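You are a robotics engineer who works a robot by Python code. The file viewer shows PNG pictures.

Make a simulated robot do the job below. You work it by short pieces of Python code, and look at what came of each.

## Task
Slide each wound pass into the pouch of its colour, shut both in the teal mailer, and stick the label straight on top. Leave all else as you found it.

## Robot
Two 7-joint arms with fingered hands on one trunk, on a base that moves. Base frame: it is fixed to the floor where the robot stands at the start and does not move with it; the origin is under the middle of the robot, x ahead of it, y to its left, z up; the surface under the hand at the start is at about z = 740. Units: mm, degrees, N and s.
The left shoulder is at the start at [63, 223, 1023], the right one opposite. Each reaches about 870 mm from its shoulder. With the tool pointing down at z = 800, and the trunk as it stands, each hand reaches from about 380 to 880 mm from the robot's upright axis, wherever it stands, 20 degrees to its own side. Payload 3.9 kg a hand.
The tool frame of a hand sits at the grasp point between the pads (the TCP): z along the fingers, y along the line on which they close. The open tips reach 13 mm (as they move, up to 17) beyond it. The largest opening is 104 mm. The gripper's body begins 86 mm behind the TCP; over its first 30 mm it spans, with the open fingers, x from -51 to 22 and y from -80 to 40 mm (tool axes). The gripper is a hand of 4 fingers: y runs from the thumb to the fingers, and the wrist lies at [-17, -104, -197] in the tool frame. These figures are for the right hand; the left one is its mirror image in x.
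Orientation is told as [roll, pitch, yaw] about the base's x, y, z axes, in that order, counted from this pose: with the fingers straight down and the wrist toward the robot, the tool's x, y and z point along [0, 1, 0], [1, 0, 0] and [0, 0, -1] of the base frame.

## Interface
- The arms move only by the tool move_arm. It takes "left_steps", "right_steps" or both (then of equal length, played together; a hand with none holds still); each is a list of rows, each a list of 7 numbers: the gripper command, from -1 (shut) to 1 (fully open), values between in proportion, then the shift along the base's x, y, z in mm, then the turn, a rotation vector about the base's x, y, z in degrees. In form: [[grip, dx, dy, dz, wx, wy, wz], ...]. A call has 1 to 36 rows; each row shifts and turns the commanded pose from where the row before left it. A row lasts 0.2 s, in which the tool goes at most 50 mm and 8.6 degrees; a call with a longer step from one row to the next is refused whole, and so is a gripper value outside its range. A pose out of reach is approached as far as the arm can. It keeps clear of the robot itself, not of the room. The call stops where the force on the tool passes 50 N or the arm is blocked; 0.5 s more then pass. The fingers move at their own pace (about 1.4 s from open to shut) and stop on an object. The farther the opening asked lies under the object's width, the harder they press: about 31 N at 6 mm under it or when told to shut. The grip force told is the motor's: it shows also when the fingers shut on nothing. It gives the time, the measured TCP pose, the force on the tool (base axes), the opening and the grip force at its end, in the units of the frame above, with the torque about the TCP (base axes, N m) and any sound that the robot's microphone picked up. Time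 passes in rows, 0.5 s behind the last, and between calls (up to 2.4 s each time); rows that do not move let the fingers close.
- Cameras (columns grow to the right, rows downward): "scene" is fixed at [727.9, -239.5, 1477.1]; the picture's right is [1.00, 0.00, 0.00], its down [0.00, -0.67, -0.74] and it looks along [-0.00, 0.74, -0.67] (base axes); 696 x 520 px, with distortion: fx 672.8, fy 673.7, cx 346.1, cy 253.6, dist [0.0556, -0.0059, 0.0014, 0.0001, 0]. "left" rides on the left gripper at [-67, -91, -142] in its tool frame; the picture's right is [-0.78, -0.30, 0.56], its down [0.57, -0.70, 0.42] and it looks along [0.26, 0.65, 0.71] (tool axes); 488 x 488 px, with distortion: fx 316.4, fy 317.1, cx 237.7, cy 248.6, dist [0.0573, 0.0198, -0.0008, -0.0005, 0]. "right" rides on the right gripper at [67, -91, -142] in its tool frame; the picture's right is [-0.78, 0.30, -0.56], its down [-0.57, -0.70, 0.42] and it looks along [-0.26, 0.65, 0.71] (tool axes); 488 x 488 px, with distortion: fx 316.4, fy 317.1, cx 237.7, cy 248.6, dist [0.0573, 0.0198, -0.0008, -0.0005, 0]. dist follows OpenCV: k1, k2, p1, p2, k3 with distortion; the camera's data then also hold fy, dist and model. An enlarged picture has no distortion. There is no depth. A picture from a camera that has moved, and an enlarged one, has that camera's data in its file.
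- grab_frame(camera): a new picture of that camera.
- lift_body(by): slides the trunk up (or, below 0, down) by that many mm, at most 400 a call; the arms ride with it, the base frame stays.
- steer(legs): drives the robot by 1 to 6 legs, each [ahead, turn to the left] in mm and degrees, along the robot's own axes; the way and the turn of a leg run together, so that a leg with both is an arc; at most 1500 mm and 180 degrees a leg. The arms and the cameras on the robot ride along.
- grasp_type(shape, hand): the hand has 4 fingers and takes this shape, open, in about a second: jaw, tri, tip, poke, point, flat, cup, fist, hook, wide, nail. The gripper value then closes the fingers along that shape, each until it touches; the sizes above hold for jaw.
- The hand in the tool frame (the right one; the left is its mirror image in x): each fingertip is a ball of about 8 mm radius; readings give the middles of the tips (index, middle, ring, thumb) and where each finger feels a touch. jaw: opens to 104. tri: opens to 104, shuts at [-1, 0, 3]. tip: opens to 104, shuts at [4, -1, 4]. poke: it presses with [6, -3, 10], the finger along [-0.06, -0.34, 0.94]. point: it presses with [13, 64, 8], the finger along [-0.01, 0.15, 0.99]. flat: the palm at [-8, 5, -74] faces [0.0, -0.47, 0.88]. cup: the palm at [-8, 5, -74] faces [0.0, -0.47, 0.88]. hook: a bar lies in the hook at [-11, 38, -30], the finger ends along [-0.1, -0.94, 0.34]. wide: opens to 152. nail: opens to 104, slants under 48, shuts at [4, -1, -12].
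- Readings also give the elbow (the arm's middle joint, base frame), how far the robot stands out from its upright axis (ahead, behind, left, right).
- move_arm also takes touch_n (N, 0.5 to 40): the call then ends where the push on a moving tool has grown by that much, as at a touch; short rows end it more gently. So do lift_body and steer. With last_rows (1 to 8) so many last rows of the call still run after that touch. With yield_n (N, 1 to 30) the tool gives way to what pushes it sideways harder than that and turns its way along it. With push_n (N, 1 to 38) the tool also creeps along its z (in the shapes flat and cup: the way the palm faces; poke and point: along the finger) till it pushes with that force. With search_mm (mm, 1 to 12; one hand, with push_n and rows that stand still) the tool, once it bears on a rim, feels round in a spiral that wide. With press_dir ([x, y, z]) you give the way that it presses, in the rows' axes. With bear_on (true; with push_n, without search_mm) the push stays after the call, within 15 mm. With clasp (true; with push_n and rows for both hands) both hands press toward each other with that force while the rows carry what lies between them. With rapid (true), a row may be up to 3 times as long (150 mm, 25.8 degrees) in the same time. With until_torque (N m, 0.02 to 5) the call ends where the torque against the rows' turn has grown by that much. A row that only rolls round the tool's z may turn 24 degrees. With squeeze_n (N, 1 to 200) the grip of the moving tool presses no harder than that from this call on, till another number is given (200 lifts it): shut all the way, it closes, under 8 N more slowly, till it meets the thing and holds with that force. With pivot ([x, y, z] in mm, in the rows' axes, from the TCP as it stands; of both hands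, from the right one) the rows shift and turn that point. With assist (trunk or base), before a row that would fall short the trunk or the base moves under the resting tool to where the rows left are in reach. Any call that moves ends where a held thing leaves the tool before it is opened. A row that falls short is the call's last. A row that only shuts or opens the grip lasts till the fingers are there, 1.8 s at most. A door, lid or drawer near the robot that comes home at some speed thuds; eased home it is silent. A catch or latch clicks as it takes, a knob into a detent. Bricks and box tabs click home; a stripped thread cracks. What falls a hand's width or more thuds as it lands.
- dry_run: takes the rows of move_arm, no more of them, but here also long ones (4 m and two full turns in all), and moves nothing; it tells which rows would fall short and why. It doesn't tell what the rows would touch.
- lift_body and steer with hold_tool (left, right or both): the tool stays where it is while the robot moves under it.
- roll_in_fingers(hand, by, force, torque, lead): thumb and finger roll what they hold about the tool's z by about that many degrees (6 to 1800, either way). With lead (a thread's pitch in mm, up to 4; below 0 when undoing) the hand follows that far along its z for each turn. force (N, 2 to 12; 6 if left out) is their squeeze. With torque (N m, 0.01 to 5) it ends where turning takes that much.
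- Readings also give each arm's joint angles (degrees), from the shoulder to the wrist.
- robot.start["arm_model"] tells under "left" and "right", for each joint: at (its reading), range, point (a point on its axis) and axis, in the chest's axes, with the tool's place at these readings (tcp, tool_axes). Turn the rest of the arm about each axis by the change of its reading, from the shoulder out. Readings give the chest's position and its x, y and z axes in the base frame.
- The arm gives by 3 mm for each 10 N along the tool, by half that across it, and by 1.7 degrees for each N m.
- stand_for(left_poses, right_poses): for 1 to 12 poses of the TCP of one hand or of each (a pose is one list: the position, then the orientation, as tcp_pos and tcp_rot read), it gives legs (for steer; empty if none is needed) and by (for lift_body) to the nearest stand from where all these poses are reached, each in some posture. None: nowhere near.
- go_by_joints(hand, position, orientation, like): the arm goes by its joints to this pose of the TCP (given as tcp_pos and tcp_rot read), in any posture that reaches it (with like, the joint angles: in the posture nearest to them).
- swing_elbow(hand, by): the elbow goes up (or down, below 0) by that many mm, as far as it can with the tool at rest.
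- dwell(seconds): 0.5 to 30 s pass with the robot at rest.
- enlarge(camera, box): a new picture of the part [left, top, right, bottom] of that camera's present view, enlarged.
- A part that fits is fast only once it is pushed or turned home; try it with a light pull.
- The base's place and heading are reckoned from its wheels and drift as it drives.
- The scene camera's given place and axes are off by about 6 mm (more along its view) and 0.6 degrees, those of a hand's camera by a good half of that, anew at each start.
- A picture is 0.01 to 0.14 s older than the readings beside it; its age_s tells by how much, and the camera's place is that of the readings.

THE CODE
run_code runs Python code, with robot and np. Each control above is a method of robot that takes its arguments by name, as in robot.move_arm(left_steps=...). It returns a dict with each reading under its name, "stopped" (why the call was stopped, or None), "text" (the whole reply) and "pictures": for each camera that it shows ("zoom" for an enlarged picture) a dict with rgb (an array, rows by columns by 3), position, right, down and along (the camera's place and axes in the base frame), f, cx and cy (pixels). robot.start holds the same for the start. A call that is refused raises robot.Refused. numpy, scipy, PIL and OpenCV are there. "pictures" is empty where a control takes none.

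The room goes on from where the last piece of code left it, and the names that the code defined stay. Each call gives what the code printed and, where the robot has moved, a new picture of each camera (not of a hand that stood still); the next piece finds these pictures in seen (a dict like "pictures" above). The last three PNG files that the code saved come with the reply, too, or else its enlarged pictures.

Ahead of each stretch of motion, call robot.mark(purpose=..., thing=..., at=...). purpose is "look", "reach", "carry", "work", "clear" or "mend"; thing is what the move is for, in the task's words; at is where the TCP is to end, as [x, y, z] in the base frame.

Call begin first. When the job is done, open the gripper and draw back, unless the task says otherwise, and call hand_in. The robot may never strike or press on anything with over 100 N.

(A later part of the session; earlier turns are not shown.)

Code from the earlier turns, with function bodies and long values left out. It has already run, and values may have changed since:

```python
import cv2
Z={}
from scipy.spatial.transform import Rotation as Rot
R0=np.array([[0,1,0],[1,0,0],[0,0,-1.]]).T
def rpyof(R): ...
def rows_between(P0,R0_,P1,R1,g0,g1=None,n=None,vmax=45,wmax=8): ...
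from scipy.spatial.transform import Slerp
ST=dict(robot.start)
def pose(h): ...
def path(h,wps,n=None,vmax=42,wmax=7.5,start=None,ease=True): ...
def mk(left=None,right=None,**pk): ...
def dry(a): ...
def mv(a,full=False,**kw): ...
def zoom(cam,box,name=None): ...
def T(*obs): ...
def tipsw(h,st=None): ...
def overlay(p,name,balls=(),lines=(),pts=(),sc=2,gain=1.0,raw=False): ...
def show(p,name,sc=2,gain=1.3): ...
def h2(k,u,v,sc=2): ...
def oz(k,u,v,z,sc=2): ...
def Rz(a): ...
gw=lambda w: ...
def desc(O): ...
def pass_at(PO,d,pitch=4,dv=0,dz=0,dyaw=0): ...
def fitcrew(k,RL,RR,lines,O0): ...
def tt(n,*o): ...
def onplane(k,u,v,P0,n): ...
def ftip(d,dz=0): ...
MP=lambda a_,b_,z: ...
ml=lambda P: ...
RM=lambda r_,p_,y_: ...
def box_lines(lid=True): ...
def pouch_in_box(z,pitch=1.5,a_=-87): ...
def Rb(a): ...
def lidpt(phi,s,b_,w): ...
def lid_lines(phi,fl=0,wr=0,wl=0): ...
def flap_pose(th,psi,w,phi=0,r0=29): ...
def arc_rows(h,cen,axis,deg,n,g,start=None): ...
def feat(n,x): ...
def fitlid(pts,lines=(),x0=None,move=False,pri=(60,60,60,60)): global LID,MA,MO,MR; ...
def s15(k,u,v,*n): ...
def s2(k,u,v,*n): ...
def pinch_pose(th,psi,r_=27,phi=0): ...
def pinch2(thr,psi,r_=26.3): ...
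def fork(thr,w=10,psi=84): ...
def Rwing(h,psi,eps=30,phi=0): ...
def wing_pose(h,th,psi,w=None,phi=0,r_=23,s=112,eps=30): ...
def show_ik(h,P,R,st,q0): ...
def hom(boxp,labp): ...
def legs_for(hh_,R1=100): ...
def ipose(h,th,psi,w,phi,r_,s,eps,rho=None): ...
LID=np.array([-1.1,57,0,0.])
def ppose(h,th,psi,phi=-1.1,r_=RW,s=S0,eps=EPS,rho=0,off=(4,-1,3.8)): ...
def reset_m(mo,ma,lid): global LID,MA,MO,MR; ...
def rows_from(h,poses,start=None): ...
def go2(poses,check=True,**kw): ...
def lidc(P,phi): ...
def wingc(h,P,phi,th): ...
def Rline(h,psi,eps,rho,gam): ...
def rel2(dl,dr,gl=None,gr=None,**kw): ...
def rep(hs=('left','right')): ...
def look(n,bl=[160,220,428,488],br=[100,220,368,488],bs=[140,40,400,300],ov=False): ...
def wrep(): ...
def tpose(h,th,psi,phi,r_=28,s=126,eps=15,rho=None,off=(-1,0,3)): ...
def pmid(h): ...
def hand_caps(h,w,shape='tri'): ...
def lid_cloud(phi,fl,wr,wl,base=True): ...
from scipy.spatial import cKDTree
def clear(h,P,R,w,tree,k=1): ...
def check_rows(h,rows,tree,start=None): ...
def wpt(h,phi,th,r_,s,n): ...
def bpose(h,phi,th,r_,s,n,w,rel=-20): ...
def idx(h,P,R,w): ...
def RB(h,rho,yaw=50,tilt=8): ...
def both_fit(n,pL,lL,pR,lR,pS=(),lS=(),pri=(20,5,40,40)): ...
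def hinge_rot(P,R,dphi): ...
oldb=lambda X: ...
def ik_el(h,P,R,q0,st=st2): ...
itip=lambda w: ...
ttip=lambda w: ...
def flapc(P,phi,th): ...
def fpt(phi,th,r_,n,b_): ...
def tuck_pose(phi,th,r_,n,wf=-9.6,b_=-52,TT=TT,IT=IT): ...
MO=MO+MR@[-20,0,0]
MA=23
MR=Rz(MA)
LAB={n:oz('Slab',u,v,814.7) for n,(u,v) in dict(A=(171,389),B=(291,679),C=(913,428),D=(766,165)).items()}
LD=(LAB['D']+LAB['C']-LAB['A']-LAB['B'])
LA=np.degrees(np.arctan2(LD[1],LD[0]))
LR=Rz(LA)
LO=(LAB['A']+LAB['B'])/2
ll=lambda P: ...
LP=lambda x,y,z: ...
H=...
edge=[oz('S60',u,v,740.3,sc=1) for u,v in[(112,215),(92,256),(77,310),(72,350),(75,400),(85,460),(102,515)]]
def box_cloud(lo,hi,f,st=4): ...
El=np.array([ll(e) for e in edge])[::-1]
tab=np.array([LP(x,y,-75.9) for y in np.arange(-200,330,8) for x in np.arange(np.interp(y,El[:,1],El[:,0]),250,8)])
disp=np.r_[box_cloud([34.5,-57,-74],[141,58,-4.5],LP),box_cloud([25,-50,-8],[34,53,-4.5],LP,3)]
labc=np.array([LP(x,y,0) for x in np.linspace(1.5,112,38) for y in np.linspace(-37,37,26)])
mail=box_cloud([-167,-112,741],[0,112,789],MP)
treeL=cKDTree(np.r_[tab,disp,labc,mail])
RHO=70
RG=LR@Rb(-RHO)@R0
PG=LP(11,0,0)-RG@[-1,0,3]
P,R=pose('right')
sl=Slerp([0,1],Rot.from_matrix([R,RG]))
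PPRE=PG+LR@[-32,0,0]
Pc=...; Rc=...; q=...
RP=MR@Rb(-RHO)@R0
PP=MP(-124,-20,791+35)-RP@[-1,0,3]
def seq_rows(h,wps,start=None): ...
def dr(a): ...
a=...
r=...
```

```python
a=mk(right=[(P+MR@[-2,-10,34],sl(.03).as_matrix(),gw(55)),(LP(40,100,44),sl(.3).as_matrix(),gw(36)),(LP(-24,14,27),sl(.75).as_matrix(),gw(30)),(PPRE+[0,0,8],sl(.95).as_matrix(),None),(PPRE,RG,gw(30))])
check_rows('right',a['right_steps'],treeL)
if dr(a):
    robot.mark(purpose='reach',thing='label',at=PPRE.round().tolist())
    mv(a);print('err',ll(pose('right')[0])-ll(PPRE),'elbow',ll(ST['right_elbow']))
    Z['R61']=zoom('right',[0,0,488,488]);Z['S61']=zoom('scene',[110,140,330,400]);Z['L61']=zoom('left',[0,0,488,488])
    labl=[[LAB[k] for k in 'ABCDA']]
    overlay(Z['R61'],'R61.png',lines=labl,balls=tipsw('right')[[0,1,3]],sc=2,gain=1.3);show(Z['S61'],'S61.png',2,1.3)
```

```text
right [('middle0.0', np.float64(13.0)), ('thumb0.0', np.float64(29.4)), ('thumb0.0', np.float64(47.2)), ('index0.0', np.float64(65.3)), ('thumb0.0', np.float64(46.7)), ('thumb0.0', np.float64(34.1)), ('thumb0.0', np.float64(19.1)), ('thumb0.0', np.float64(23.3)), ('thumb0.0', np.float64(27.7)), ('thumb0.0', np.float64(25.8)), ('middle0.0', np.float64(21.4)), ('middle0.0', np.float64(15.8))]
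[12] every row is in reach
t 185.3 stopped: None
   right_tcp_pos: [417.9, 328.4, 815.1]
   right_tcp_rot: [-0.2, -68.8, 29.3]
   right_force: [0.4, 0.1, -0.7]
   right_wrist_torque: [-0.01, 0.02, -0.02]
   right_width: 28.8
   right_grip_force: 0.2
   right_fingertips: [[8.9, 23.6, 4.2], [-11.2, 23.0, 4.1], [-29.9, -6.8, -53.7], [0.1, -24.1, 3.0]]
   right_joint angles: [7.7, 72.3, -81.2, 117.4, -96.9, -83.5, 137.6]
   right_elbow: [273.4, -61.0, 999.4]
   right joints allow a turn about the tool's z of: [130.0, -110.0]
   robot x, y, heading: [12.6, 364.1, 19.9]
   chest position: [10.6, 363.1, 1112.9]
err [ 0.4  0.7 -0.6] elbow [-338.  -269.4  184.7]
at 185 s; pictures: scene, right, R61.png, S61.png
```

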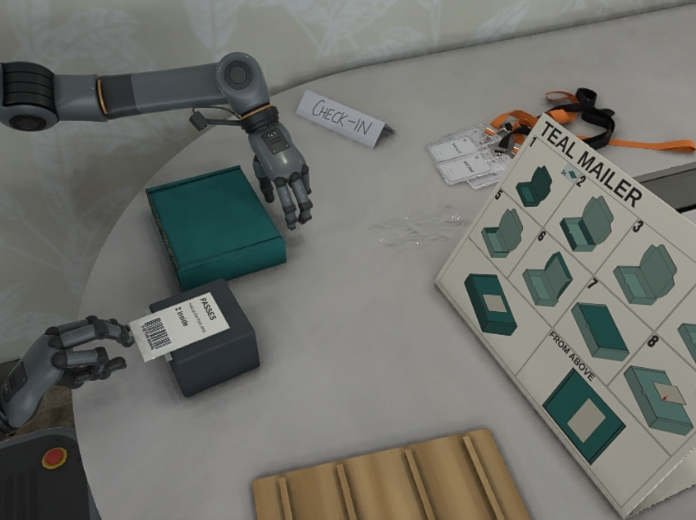

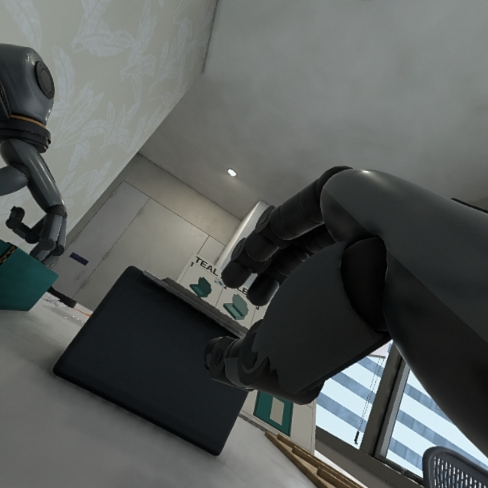

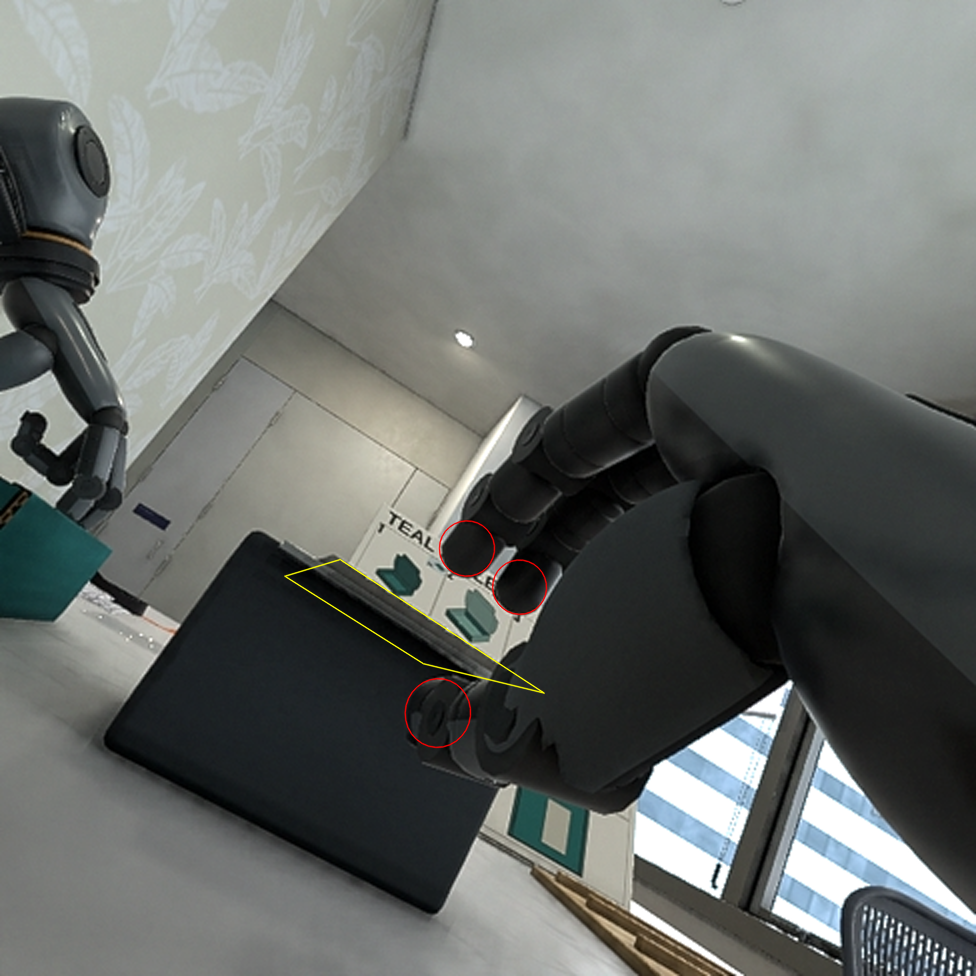

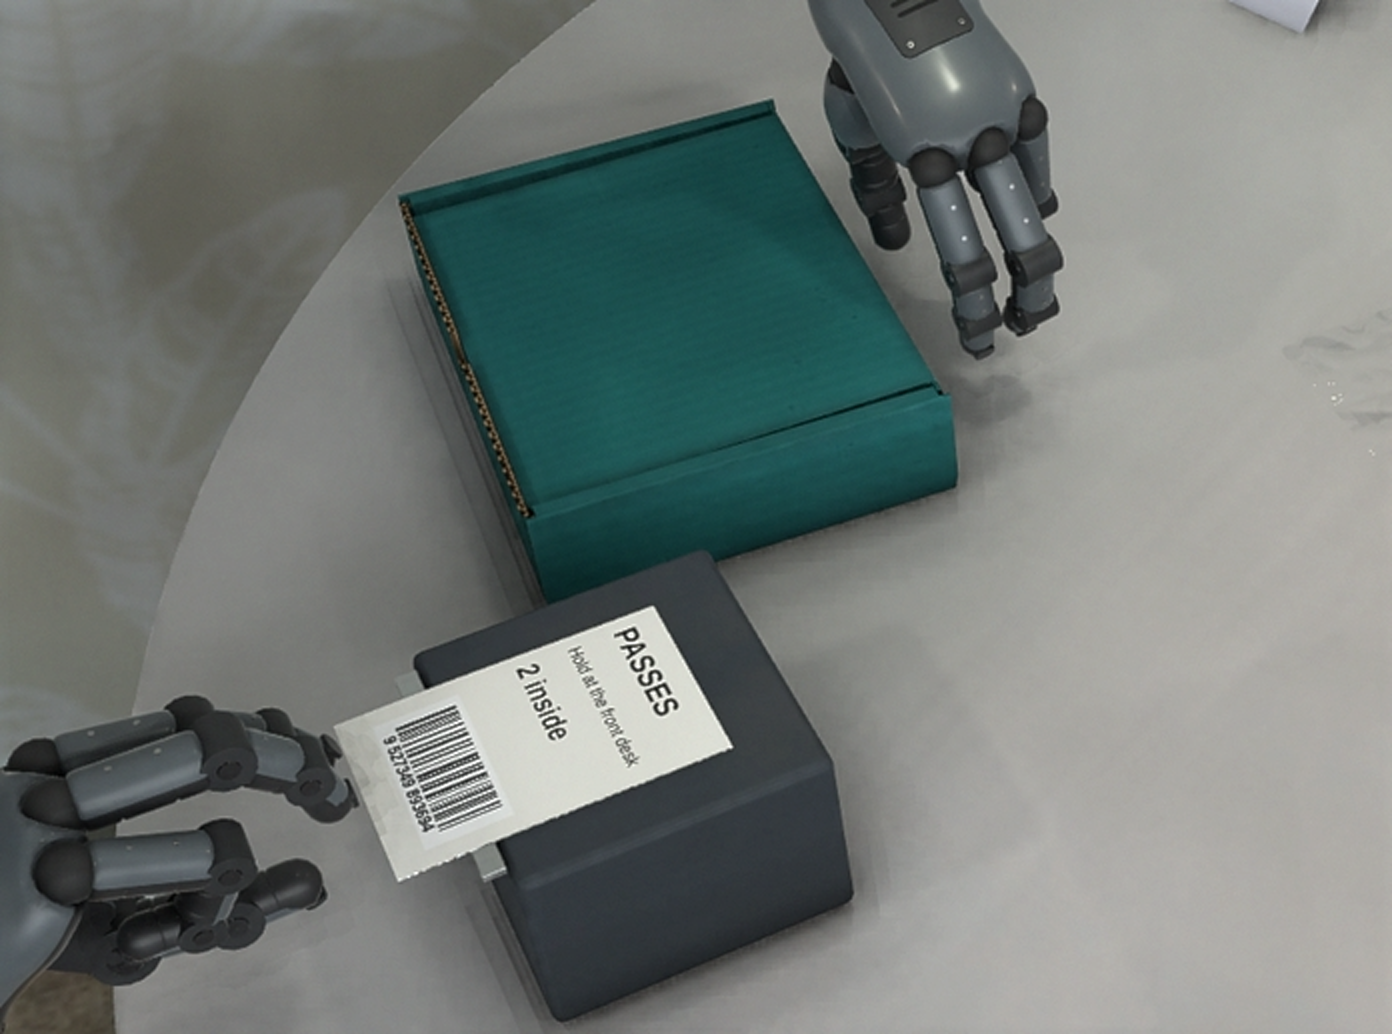

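```python
Z['R62']=zoom('right',[120,240,270,390])
overlay(Z['R62'],'R62.png',lines=labl+[[LP(24,53.7,-3.7),LP(24,-47,-3.7)],[LP(34,58,-3.7),LP(34,-57,-3.7)]],sc=2,gain=2.0);show(Z['R62'],'R62b.png',2,2.5)
```

```text
at 185 s; pictures: R62.png, R62b.png
```

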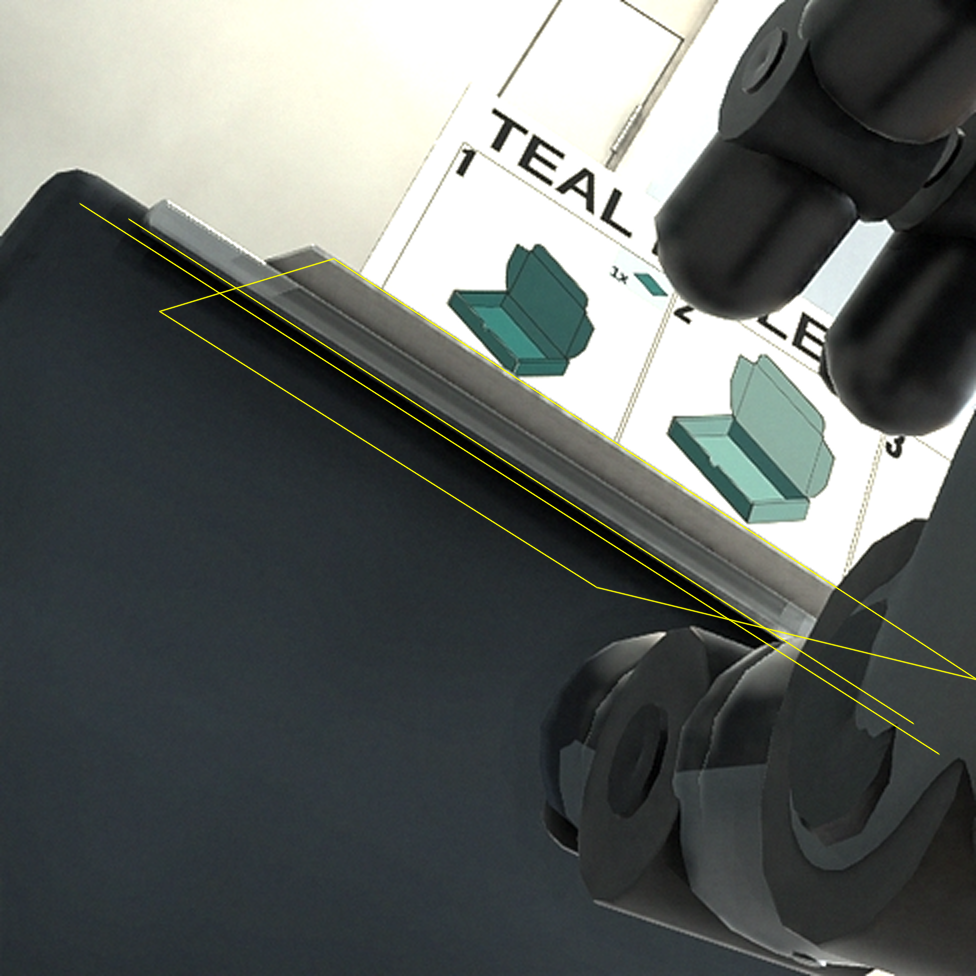

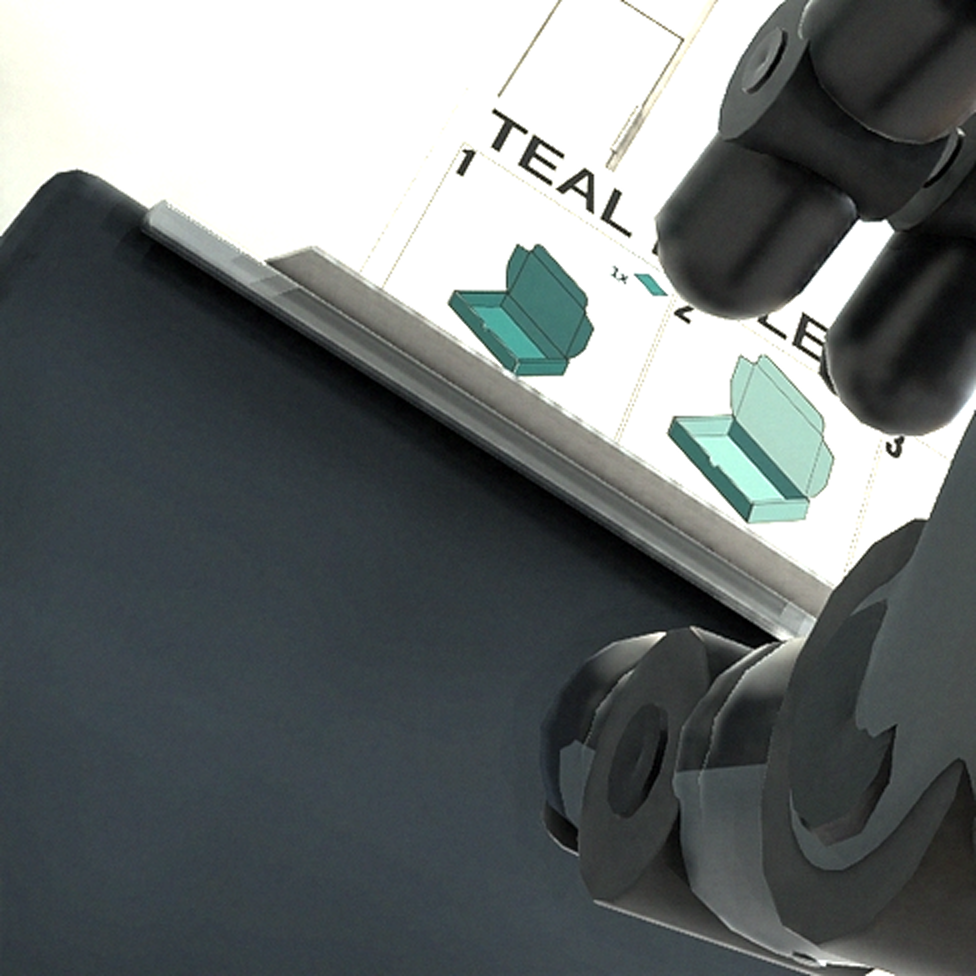

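```python
PG=LP(12.5,1.5,0)-RG@[-1,-0.5,3]
a={'right_steps':path('right',[(PG,RG,gw(20))],vmax=14)+[[-1,0,0,0,0,0,0]]}
robot.mark(purpose='reach',thing='label',at=PG.round().tolist())
mv(a,squeeze_n=10);print([ll(x).round(1) for x in tipsw('right')[[0,1,3]]])
Z['R63']=zoom('right',[120,240,320,440]);show(Z['R63'],'R63.png',2,2.2);Z['S63']=zoom('scene',[110,270,270,400]);show(Z['S63'],'S63.png',2,1.3)
```

```text
t 187.7 stopped: None
   right_tcp_pos: [444.7, 343.8, 816.1]
   right_tcp_rot: [0.0, -69.8, 29.2]
   right_force: [-1.4, 0.2, 2.5]
   right_wrist_torque: [0.05, -0.08, 0.01]
   right_width: 0.0
   right_grip_force: 9.3
   right_fingertips: [[6.2, 8.3, 5.6], [-11.0, 7.2, 4.8], [-29.9, -6.8, -53.7], [0.4, -7.7, 3.5]]
   right_touch: [[6.6, 1.1, 7.6], [-11.6, 2.7, 7.9], -, [0.3, -1.8, -4.0]]
   right_joint angles: [11.5, 69.8, -80.5, 114.5, -94.2, -81.6, 138.0]
   right_elbow: [287.0, -52.5, 991.9]
   right joints allow a turn about the tool's z of: [140.0, -110.0]
   robot x, y, heading: [12.6, 364.1, 19.9]
   chest position: [9.7, 363.0, 1113.3]
[array([15.6,  8.5,  7.3]), array([14.6, -8.7,  6.5]), array([ 8.2,  2.7, -7. ])]
at 188 s; pictures: scene, right, R63.png, S63.png
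```

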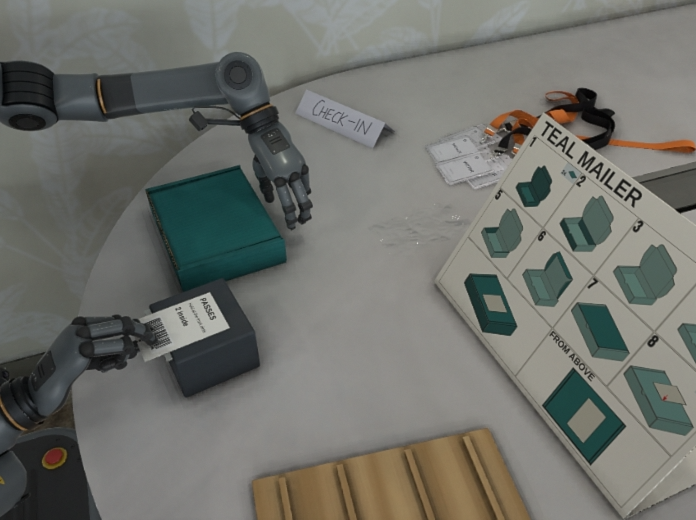

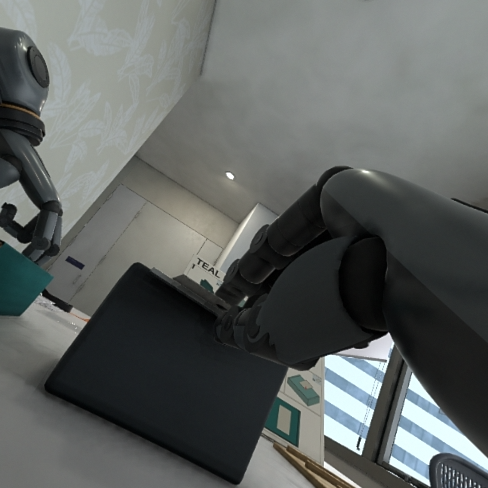

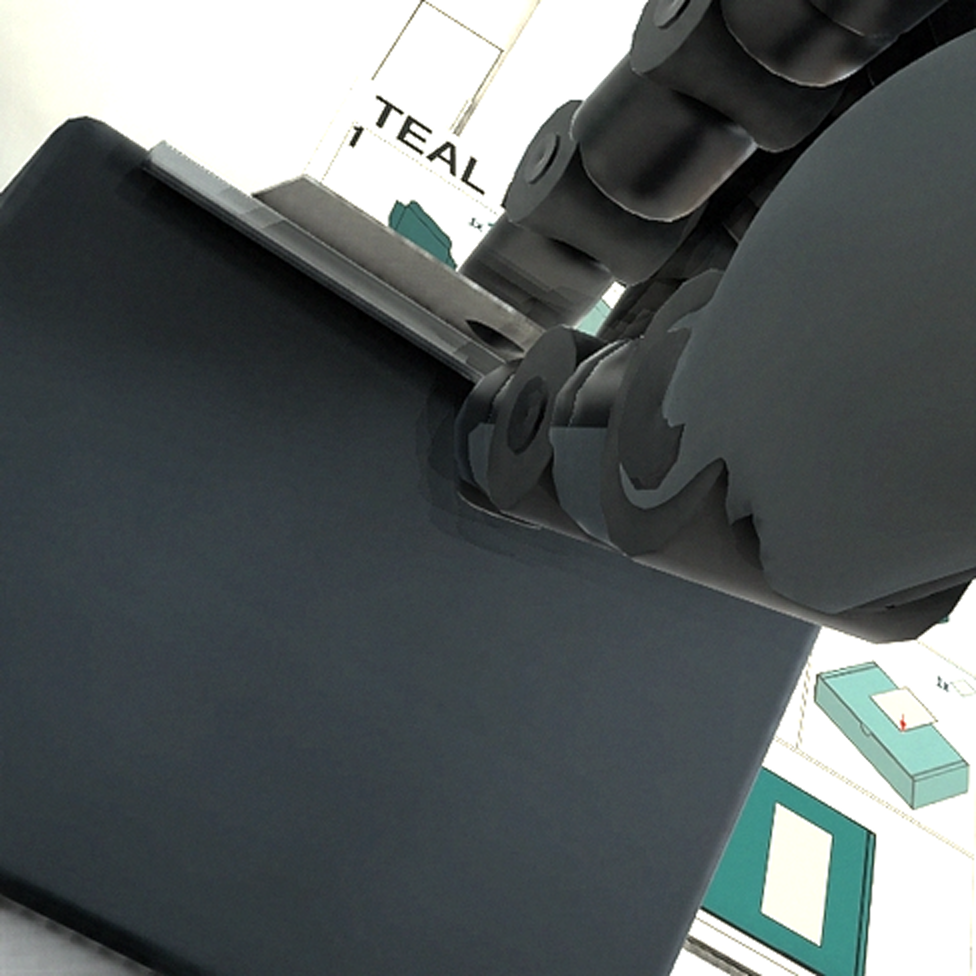

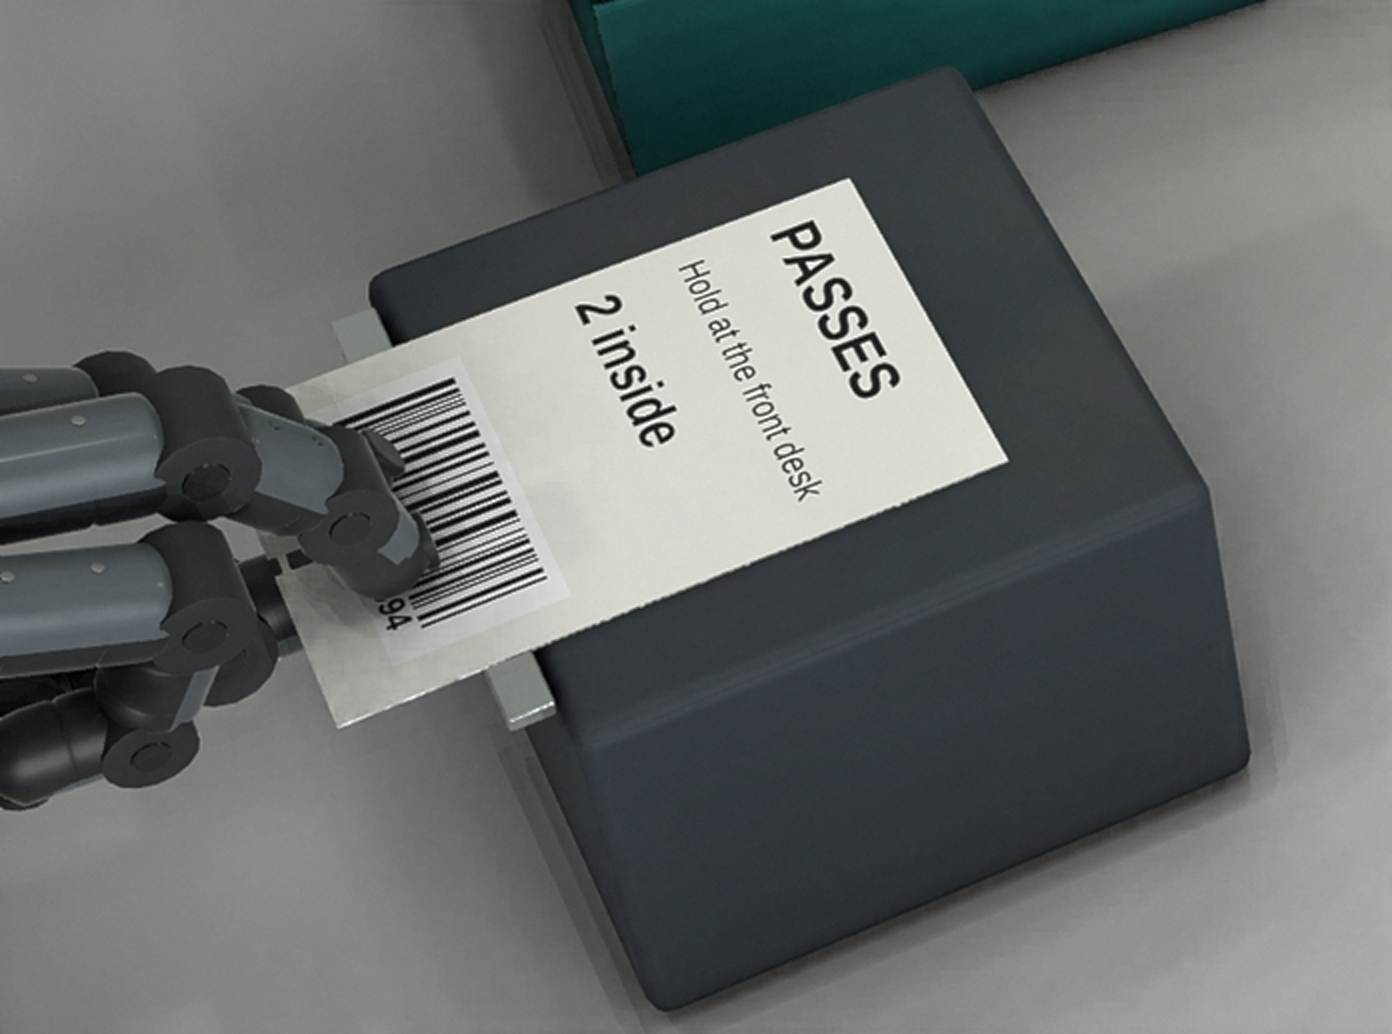

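```python
robot.mark(purpose='carry',thing='label',at=(pose('right')[0]+LR@[-3,0,25]).round().tolist())
a={'right_steps':[[-1,*(LR@[-0.6,0,5]).tolist(),0,0,0]]*5}
mv(a,touch_n=9);print([ll(x).round(1) for x in tipsw('right')[[0,1,3]]])
Z['R64']=zoom('right',[120,240,320,440]);show(Z['R64'],'R64.png',2,2.2);Z['S64']=zoom('scene',[110,270,270,400]);show(Z['S64'],'S64.png',2,1.3)
```

```text
t 189.0 stopped: None
   right_tcp_pos: [441.6, 342.2, 840.0]
   right_tcp_rot: [0.0, -69.8, 29.1]
   right_force: [0.2, -0.7, 0.4]
   right_wrist_torque: [0.01, -0.02, 0.02]
   right_width: 0.0
   right_grip_force: 9.5
   right_fingertips: [[7.5, 6.0, 4.8], [-10.9, 5.5, 2.8], [-29.4, -5.1, -64.2], [0.7, -5.9, 2.2]]
   right_touch: [[7.0, 1.3, 3.9], [-11.1, 0.6, 3.1], -, [0.1, -0.3, 2.6]]
   right_joint angles: [11.3, 73.1, -79.7, 119.7, -93.3, -81.0, 136.0]
   right_elbow: [285.0, -60.4, 1006.1]
   right joints allow a turn about the tool's z of: [130.0, -110.0]
   robot x, y, heading: [12.6, 364.1, 19.9]
   chest position: [9.9, 363.1, 1113.2]
[array([10.6,  9.9, 29.3]), array([ 8.6, -8.5, 29.5]), array([ 4.1,  3.1, 19. ])]
at 189 s; pictures: scene, right, R64.png, S64.png
```

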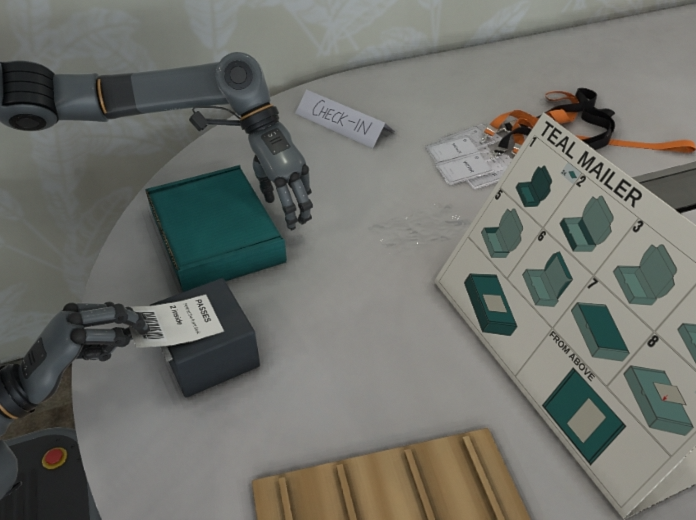

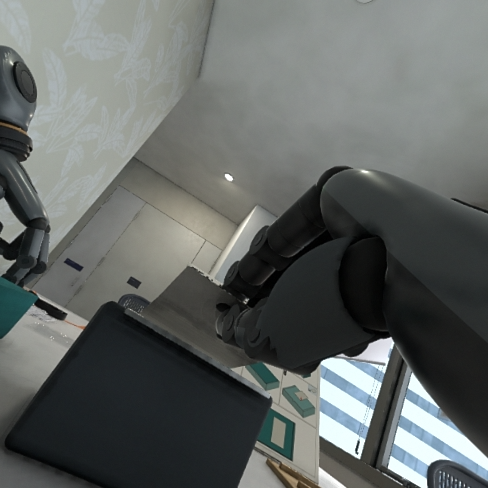

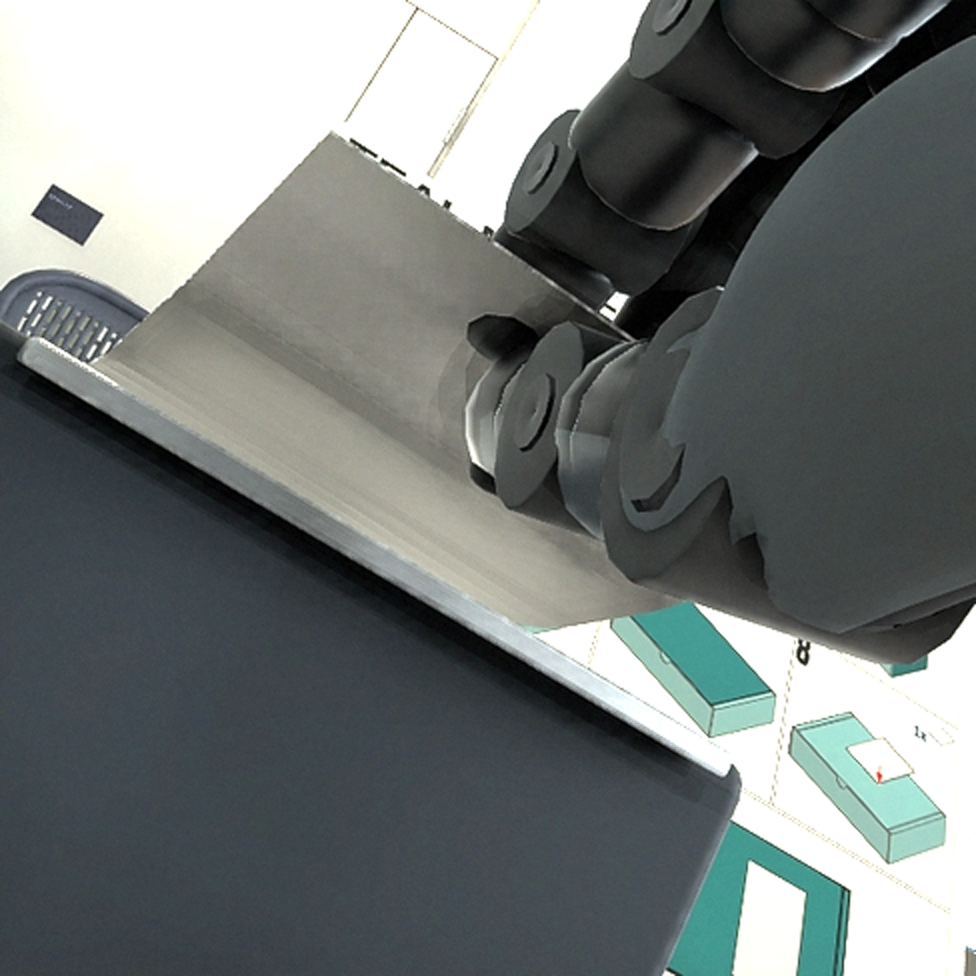

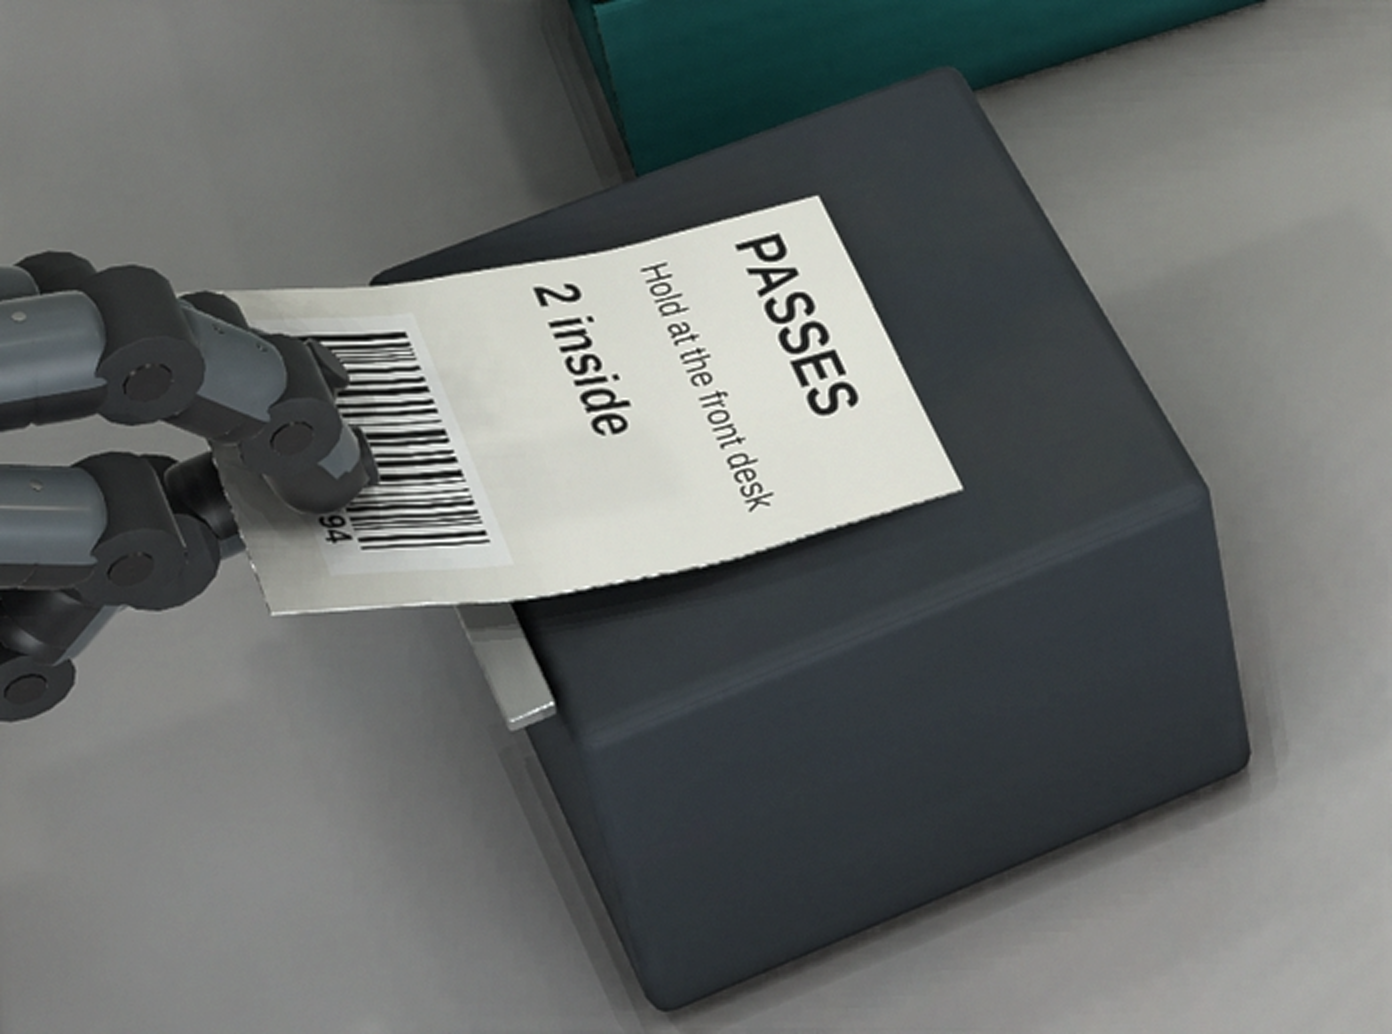

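```python
P,R=pose('right');RP=MR@Rb(-RHO)@R0
PH=MP(-128,-20,866)-RP@[-1,0,3]
sl=Slerp([0,1],Rot.from_matrix([R,RP]))
a=mk(right=[(P+LR@[2,8,45],None,-1),(P*0.5+PH*0.5+[0,0,38],sl(.5).as_matrix(),-1),(PH,RP,-1)],vmax=32)
if dr(a):
    robot.mark(purpose='carry',thing='label',at=PH.round().tolist())
    mv(a);rep(['right'])
    Z['R65']=zoom('right',[0,200,330,488]);show(Z['R65'],'R65.png',2,1.8);Z['S65']=zoom('scene',[120,120,320,300]);show(Z['S65'],'S65.png',2,1.3)
    Z['L65']=zoom('left',[0,0,488,488]);show(Z['L65'],'L65.png',2,1.5)
```

```text
[12] every row is in reach
t 192.0 stopped: None
   right_tcp_pos: [455.5, 598.7, 866.4]
   right_tcp_rot: [0.2, -70.3, 24.6]
   right_force: [0.5, -0.5, 0.0]
   right_wrist_torque: [0.0, -0.03, -0.04]
   right_width: 0.0
   right_grip_force: 9.4
   right_fingertips: [[7.5, 6.0, 4.8], [-10.4, 6.2, 3.4], [-30.4, -3.6, -65.0], [0.7, -5.9, 2.2]]
   right_touch: [[6.6, 0.1, 3.8], [-10.8, 0.1, 2.9], -, [0.1, -0.7, 3.3]]
   right_joint angles: [26.5, 23.0, -76.6, 95.3, -80.0, -77.4, 106.2]
   right_elbow: [311.8, 156.6, 869.1]
   right joints allow a turn about the tool's z of: [60.0, -220.0]
   robot x, y, heading: [12.6, 364.1, 19.9]
   chest position: [10.7, 362.9, 1113.7]
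right TCP [-129.3  -19.3  866.4] F [ 0.2 -0.7  0. ] tips [array([-122.8,  -11.8,  870.4]), array([-129.2,  -18.6,  860.1])] elbow [-442. -363.  869.]
at 192 s; pictures: scene, right, R65.png, S65.png, L65.png
```

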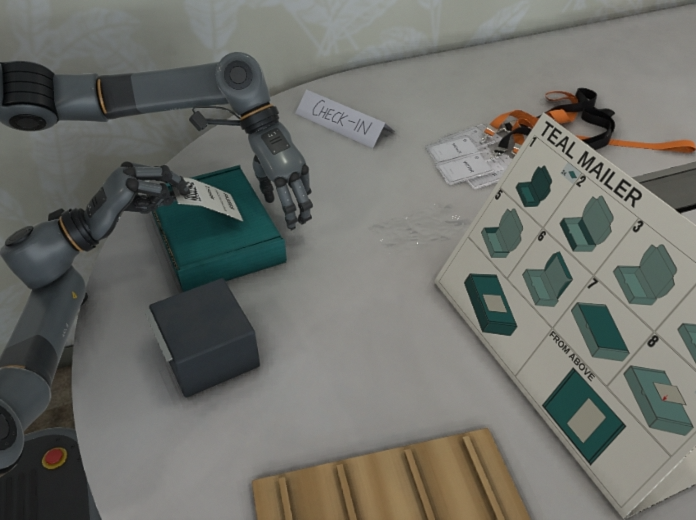

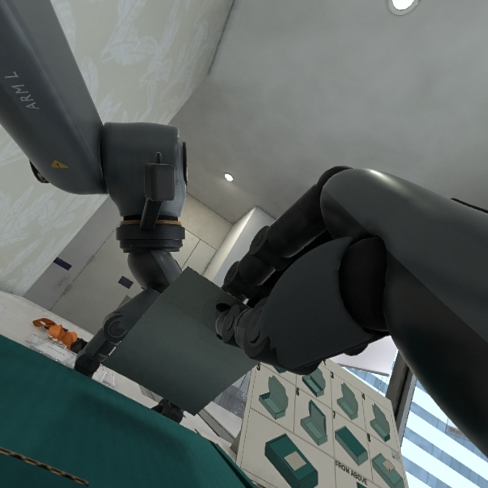

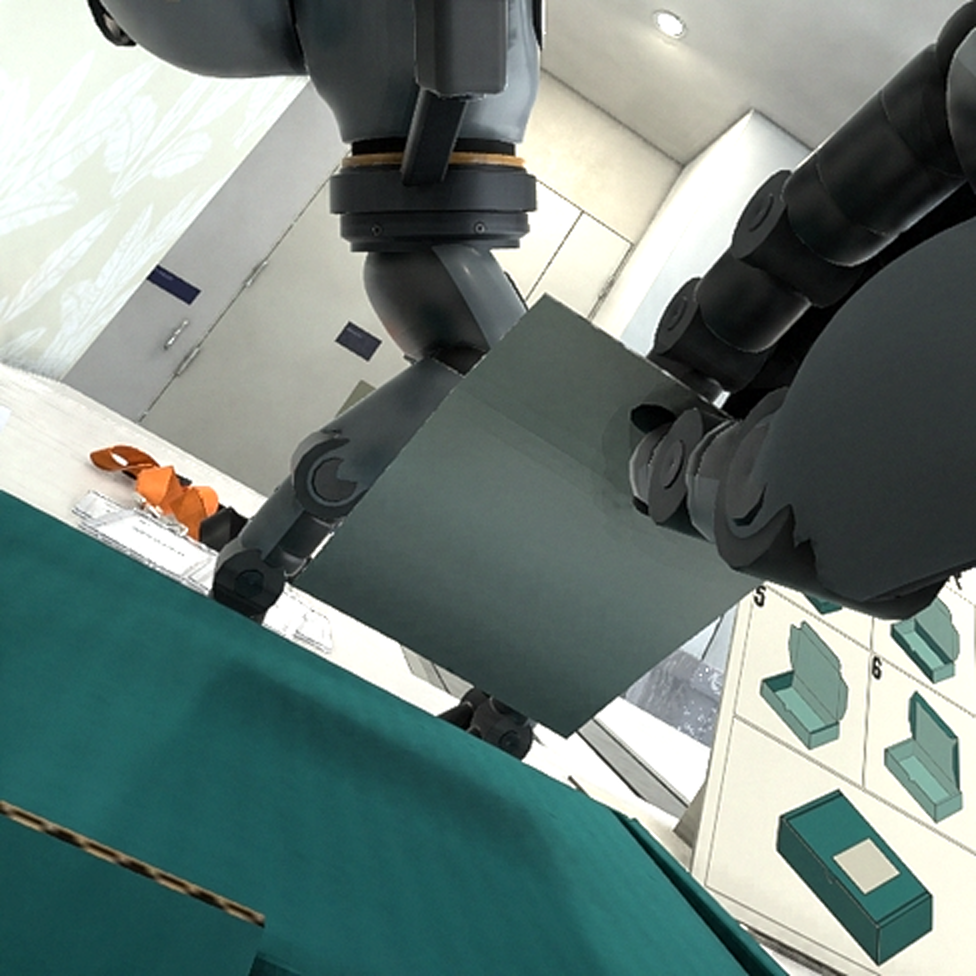

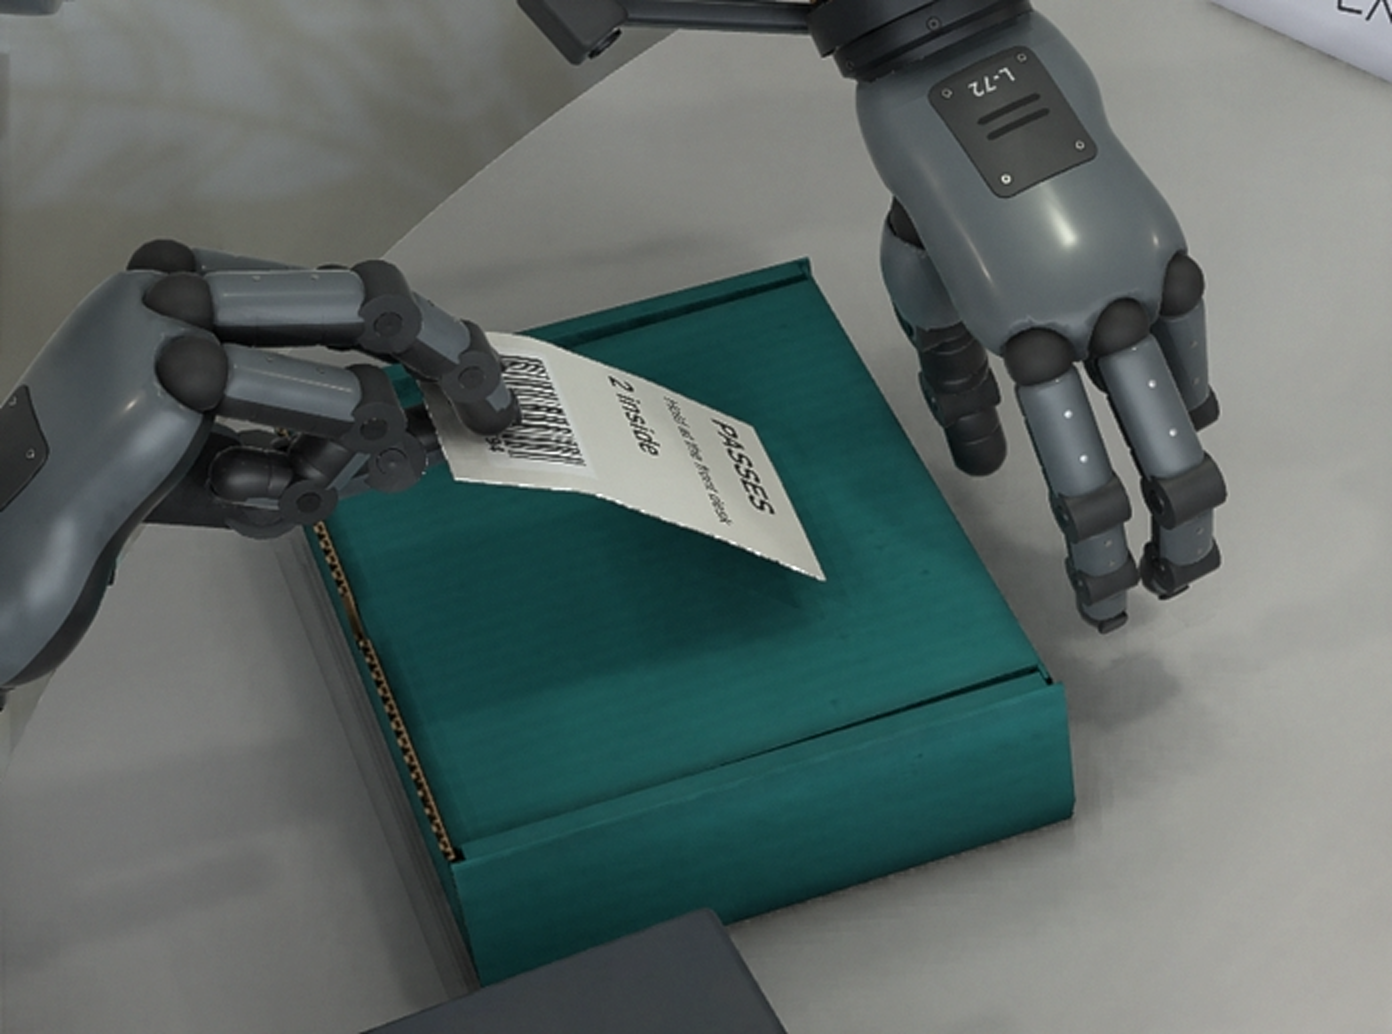

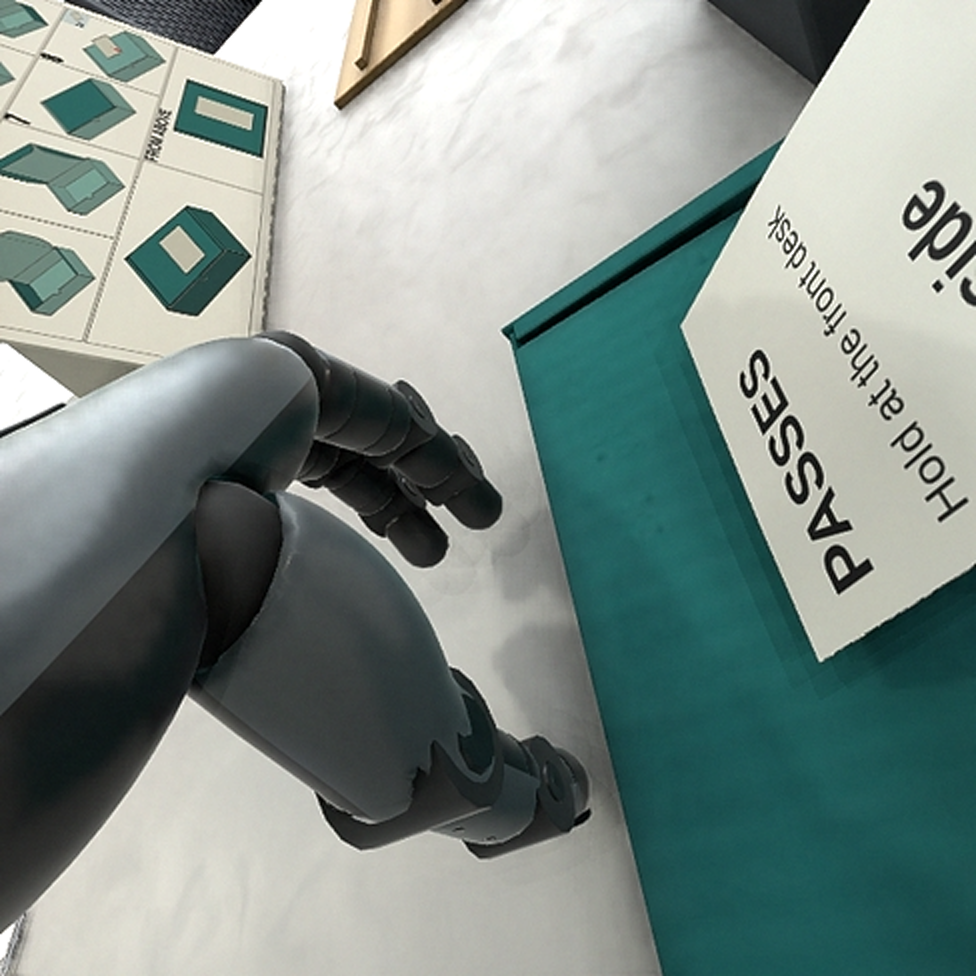

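```python
Z['L65b']=zoom('left',[230,60,488,488]);show(Z['L65b'],'L65b.png',2,1.5)
both_fit(65,[(501,330,'BtR')],[(662,975,'BtL','BtR'),(780,140,'BtR','FtR')],
  [(613,812,'BtR')],[(0,491,'BtL','BtR'),(0,812,'FtL','FtR'),(262,925,'FtL','FtR')],
  [(455,865,'FtR'),(1063,684,'BtR'),(1075,815,'BbR'),(807,258,'BtL')],[(322,545,'FtL','FtR'),(525,331,'FtL','BtL')],pri=(.1,.1,.1,.1))
cor={}
for n,o in dict(D=[('R65',293,585),('S65',753,427),('L65',820,662)],C=[('R65',568,738),('S65',826,579),('L65',680,326)]).items():
    for sub in([0,1,2],[0,1],[1,2],[0,2]):
        X,e=T(*[h2(*o[i]) for i in sub]);print(n,sub,ml(X).round(1),np.round(e,1))
    cor[n]=T(*[h2(*x) for x in o])[0]
d=ml(cor['D'])-ml(cor['C']);print('far edge',d,np.linalg.norm(d),'yaw',np.degrees(np.arctan2(-d[0],d[1])),'roll',np.degrees(np.arctan2(d[2],d[1])))
for z in(866,868,870,872): print(z,'A',ml(oz('R65',546,294,z)).round(1),'B',ml(oz('S65',455,479,z)).round(1))
```

```text
lid,flap,wingR,wingL [91. 90. 88. 88.] box moved [-1.9  0.5  0.8] res [-1.3  0.5 10.2  1.6 -0.9  1.9 -1.8 -4.1 -0.4 -2.7 -4.9 -0.5  1.   2.1  2.6  1.8  2.2 -2.3  0.2]
[563.5 670.1   0. ] 25.140470153557988
left thumb (s,r,n) [-24.1   9.4 -87.1] index (s,b,w) [-29.7 -70.3  12.5]
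right thumb (s,r,n) [126.5 -75.2 -80.4] index (s,b,w) [119.8 -11.3 -82.5]
D [0, 1, 2] [-43.2  14.6 805.9] [0.5 0.5 0.3]
D [0, 1] [-42.9  14.5 805.9] [0.4 0.4]
D [1, 2] [-43.2  14.5 805.4] [0.3 0.3]
D [0, 2] [-43.5  14.8 806.4] [0.1 0.1]
C [0, 1, 2] [-46.7 -60.8 805.2] [0.5 0.4 0.4]
C [0, 1] [-46.4 -61.1 805.4] [0.3 0.3]
C [1, 2] [-46.6 -60.9 804.8] [0.2 0.2]
C [0, 2] [-47.  -60.4 805.6] [0.3 0.3]
far edge [ 3.5 75.4  0.7] 75.46689126028838 yaw -2.6369574703833263 roll 0.5365283241490136
866 A [-153.5   22.2  866. ] B [-137.7  -52.9  866. ]
868 A [-145.8   20.8  868. ] B [-138.1  -55.6  868. ]
870 A [-138.1   19.4  870. ] B [-138.4  -58.3  870. ]
872 A [-130.4   17.9  872. ] B [-138.8  -61.   872. ]
at 192 s; pictures: L65b.png
```

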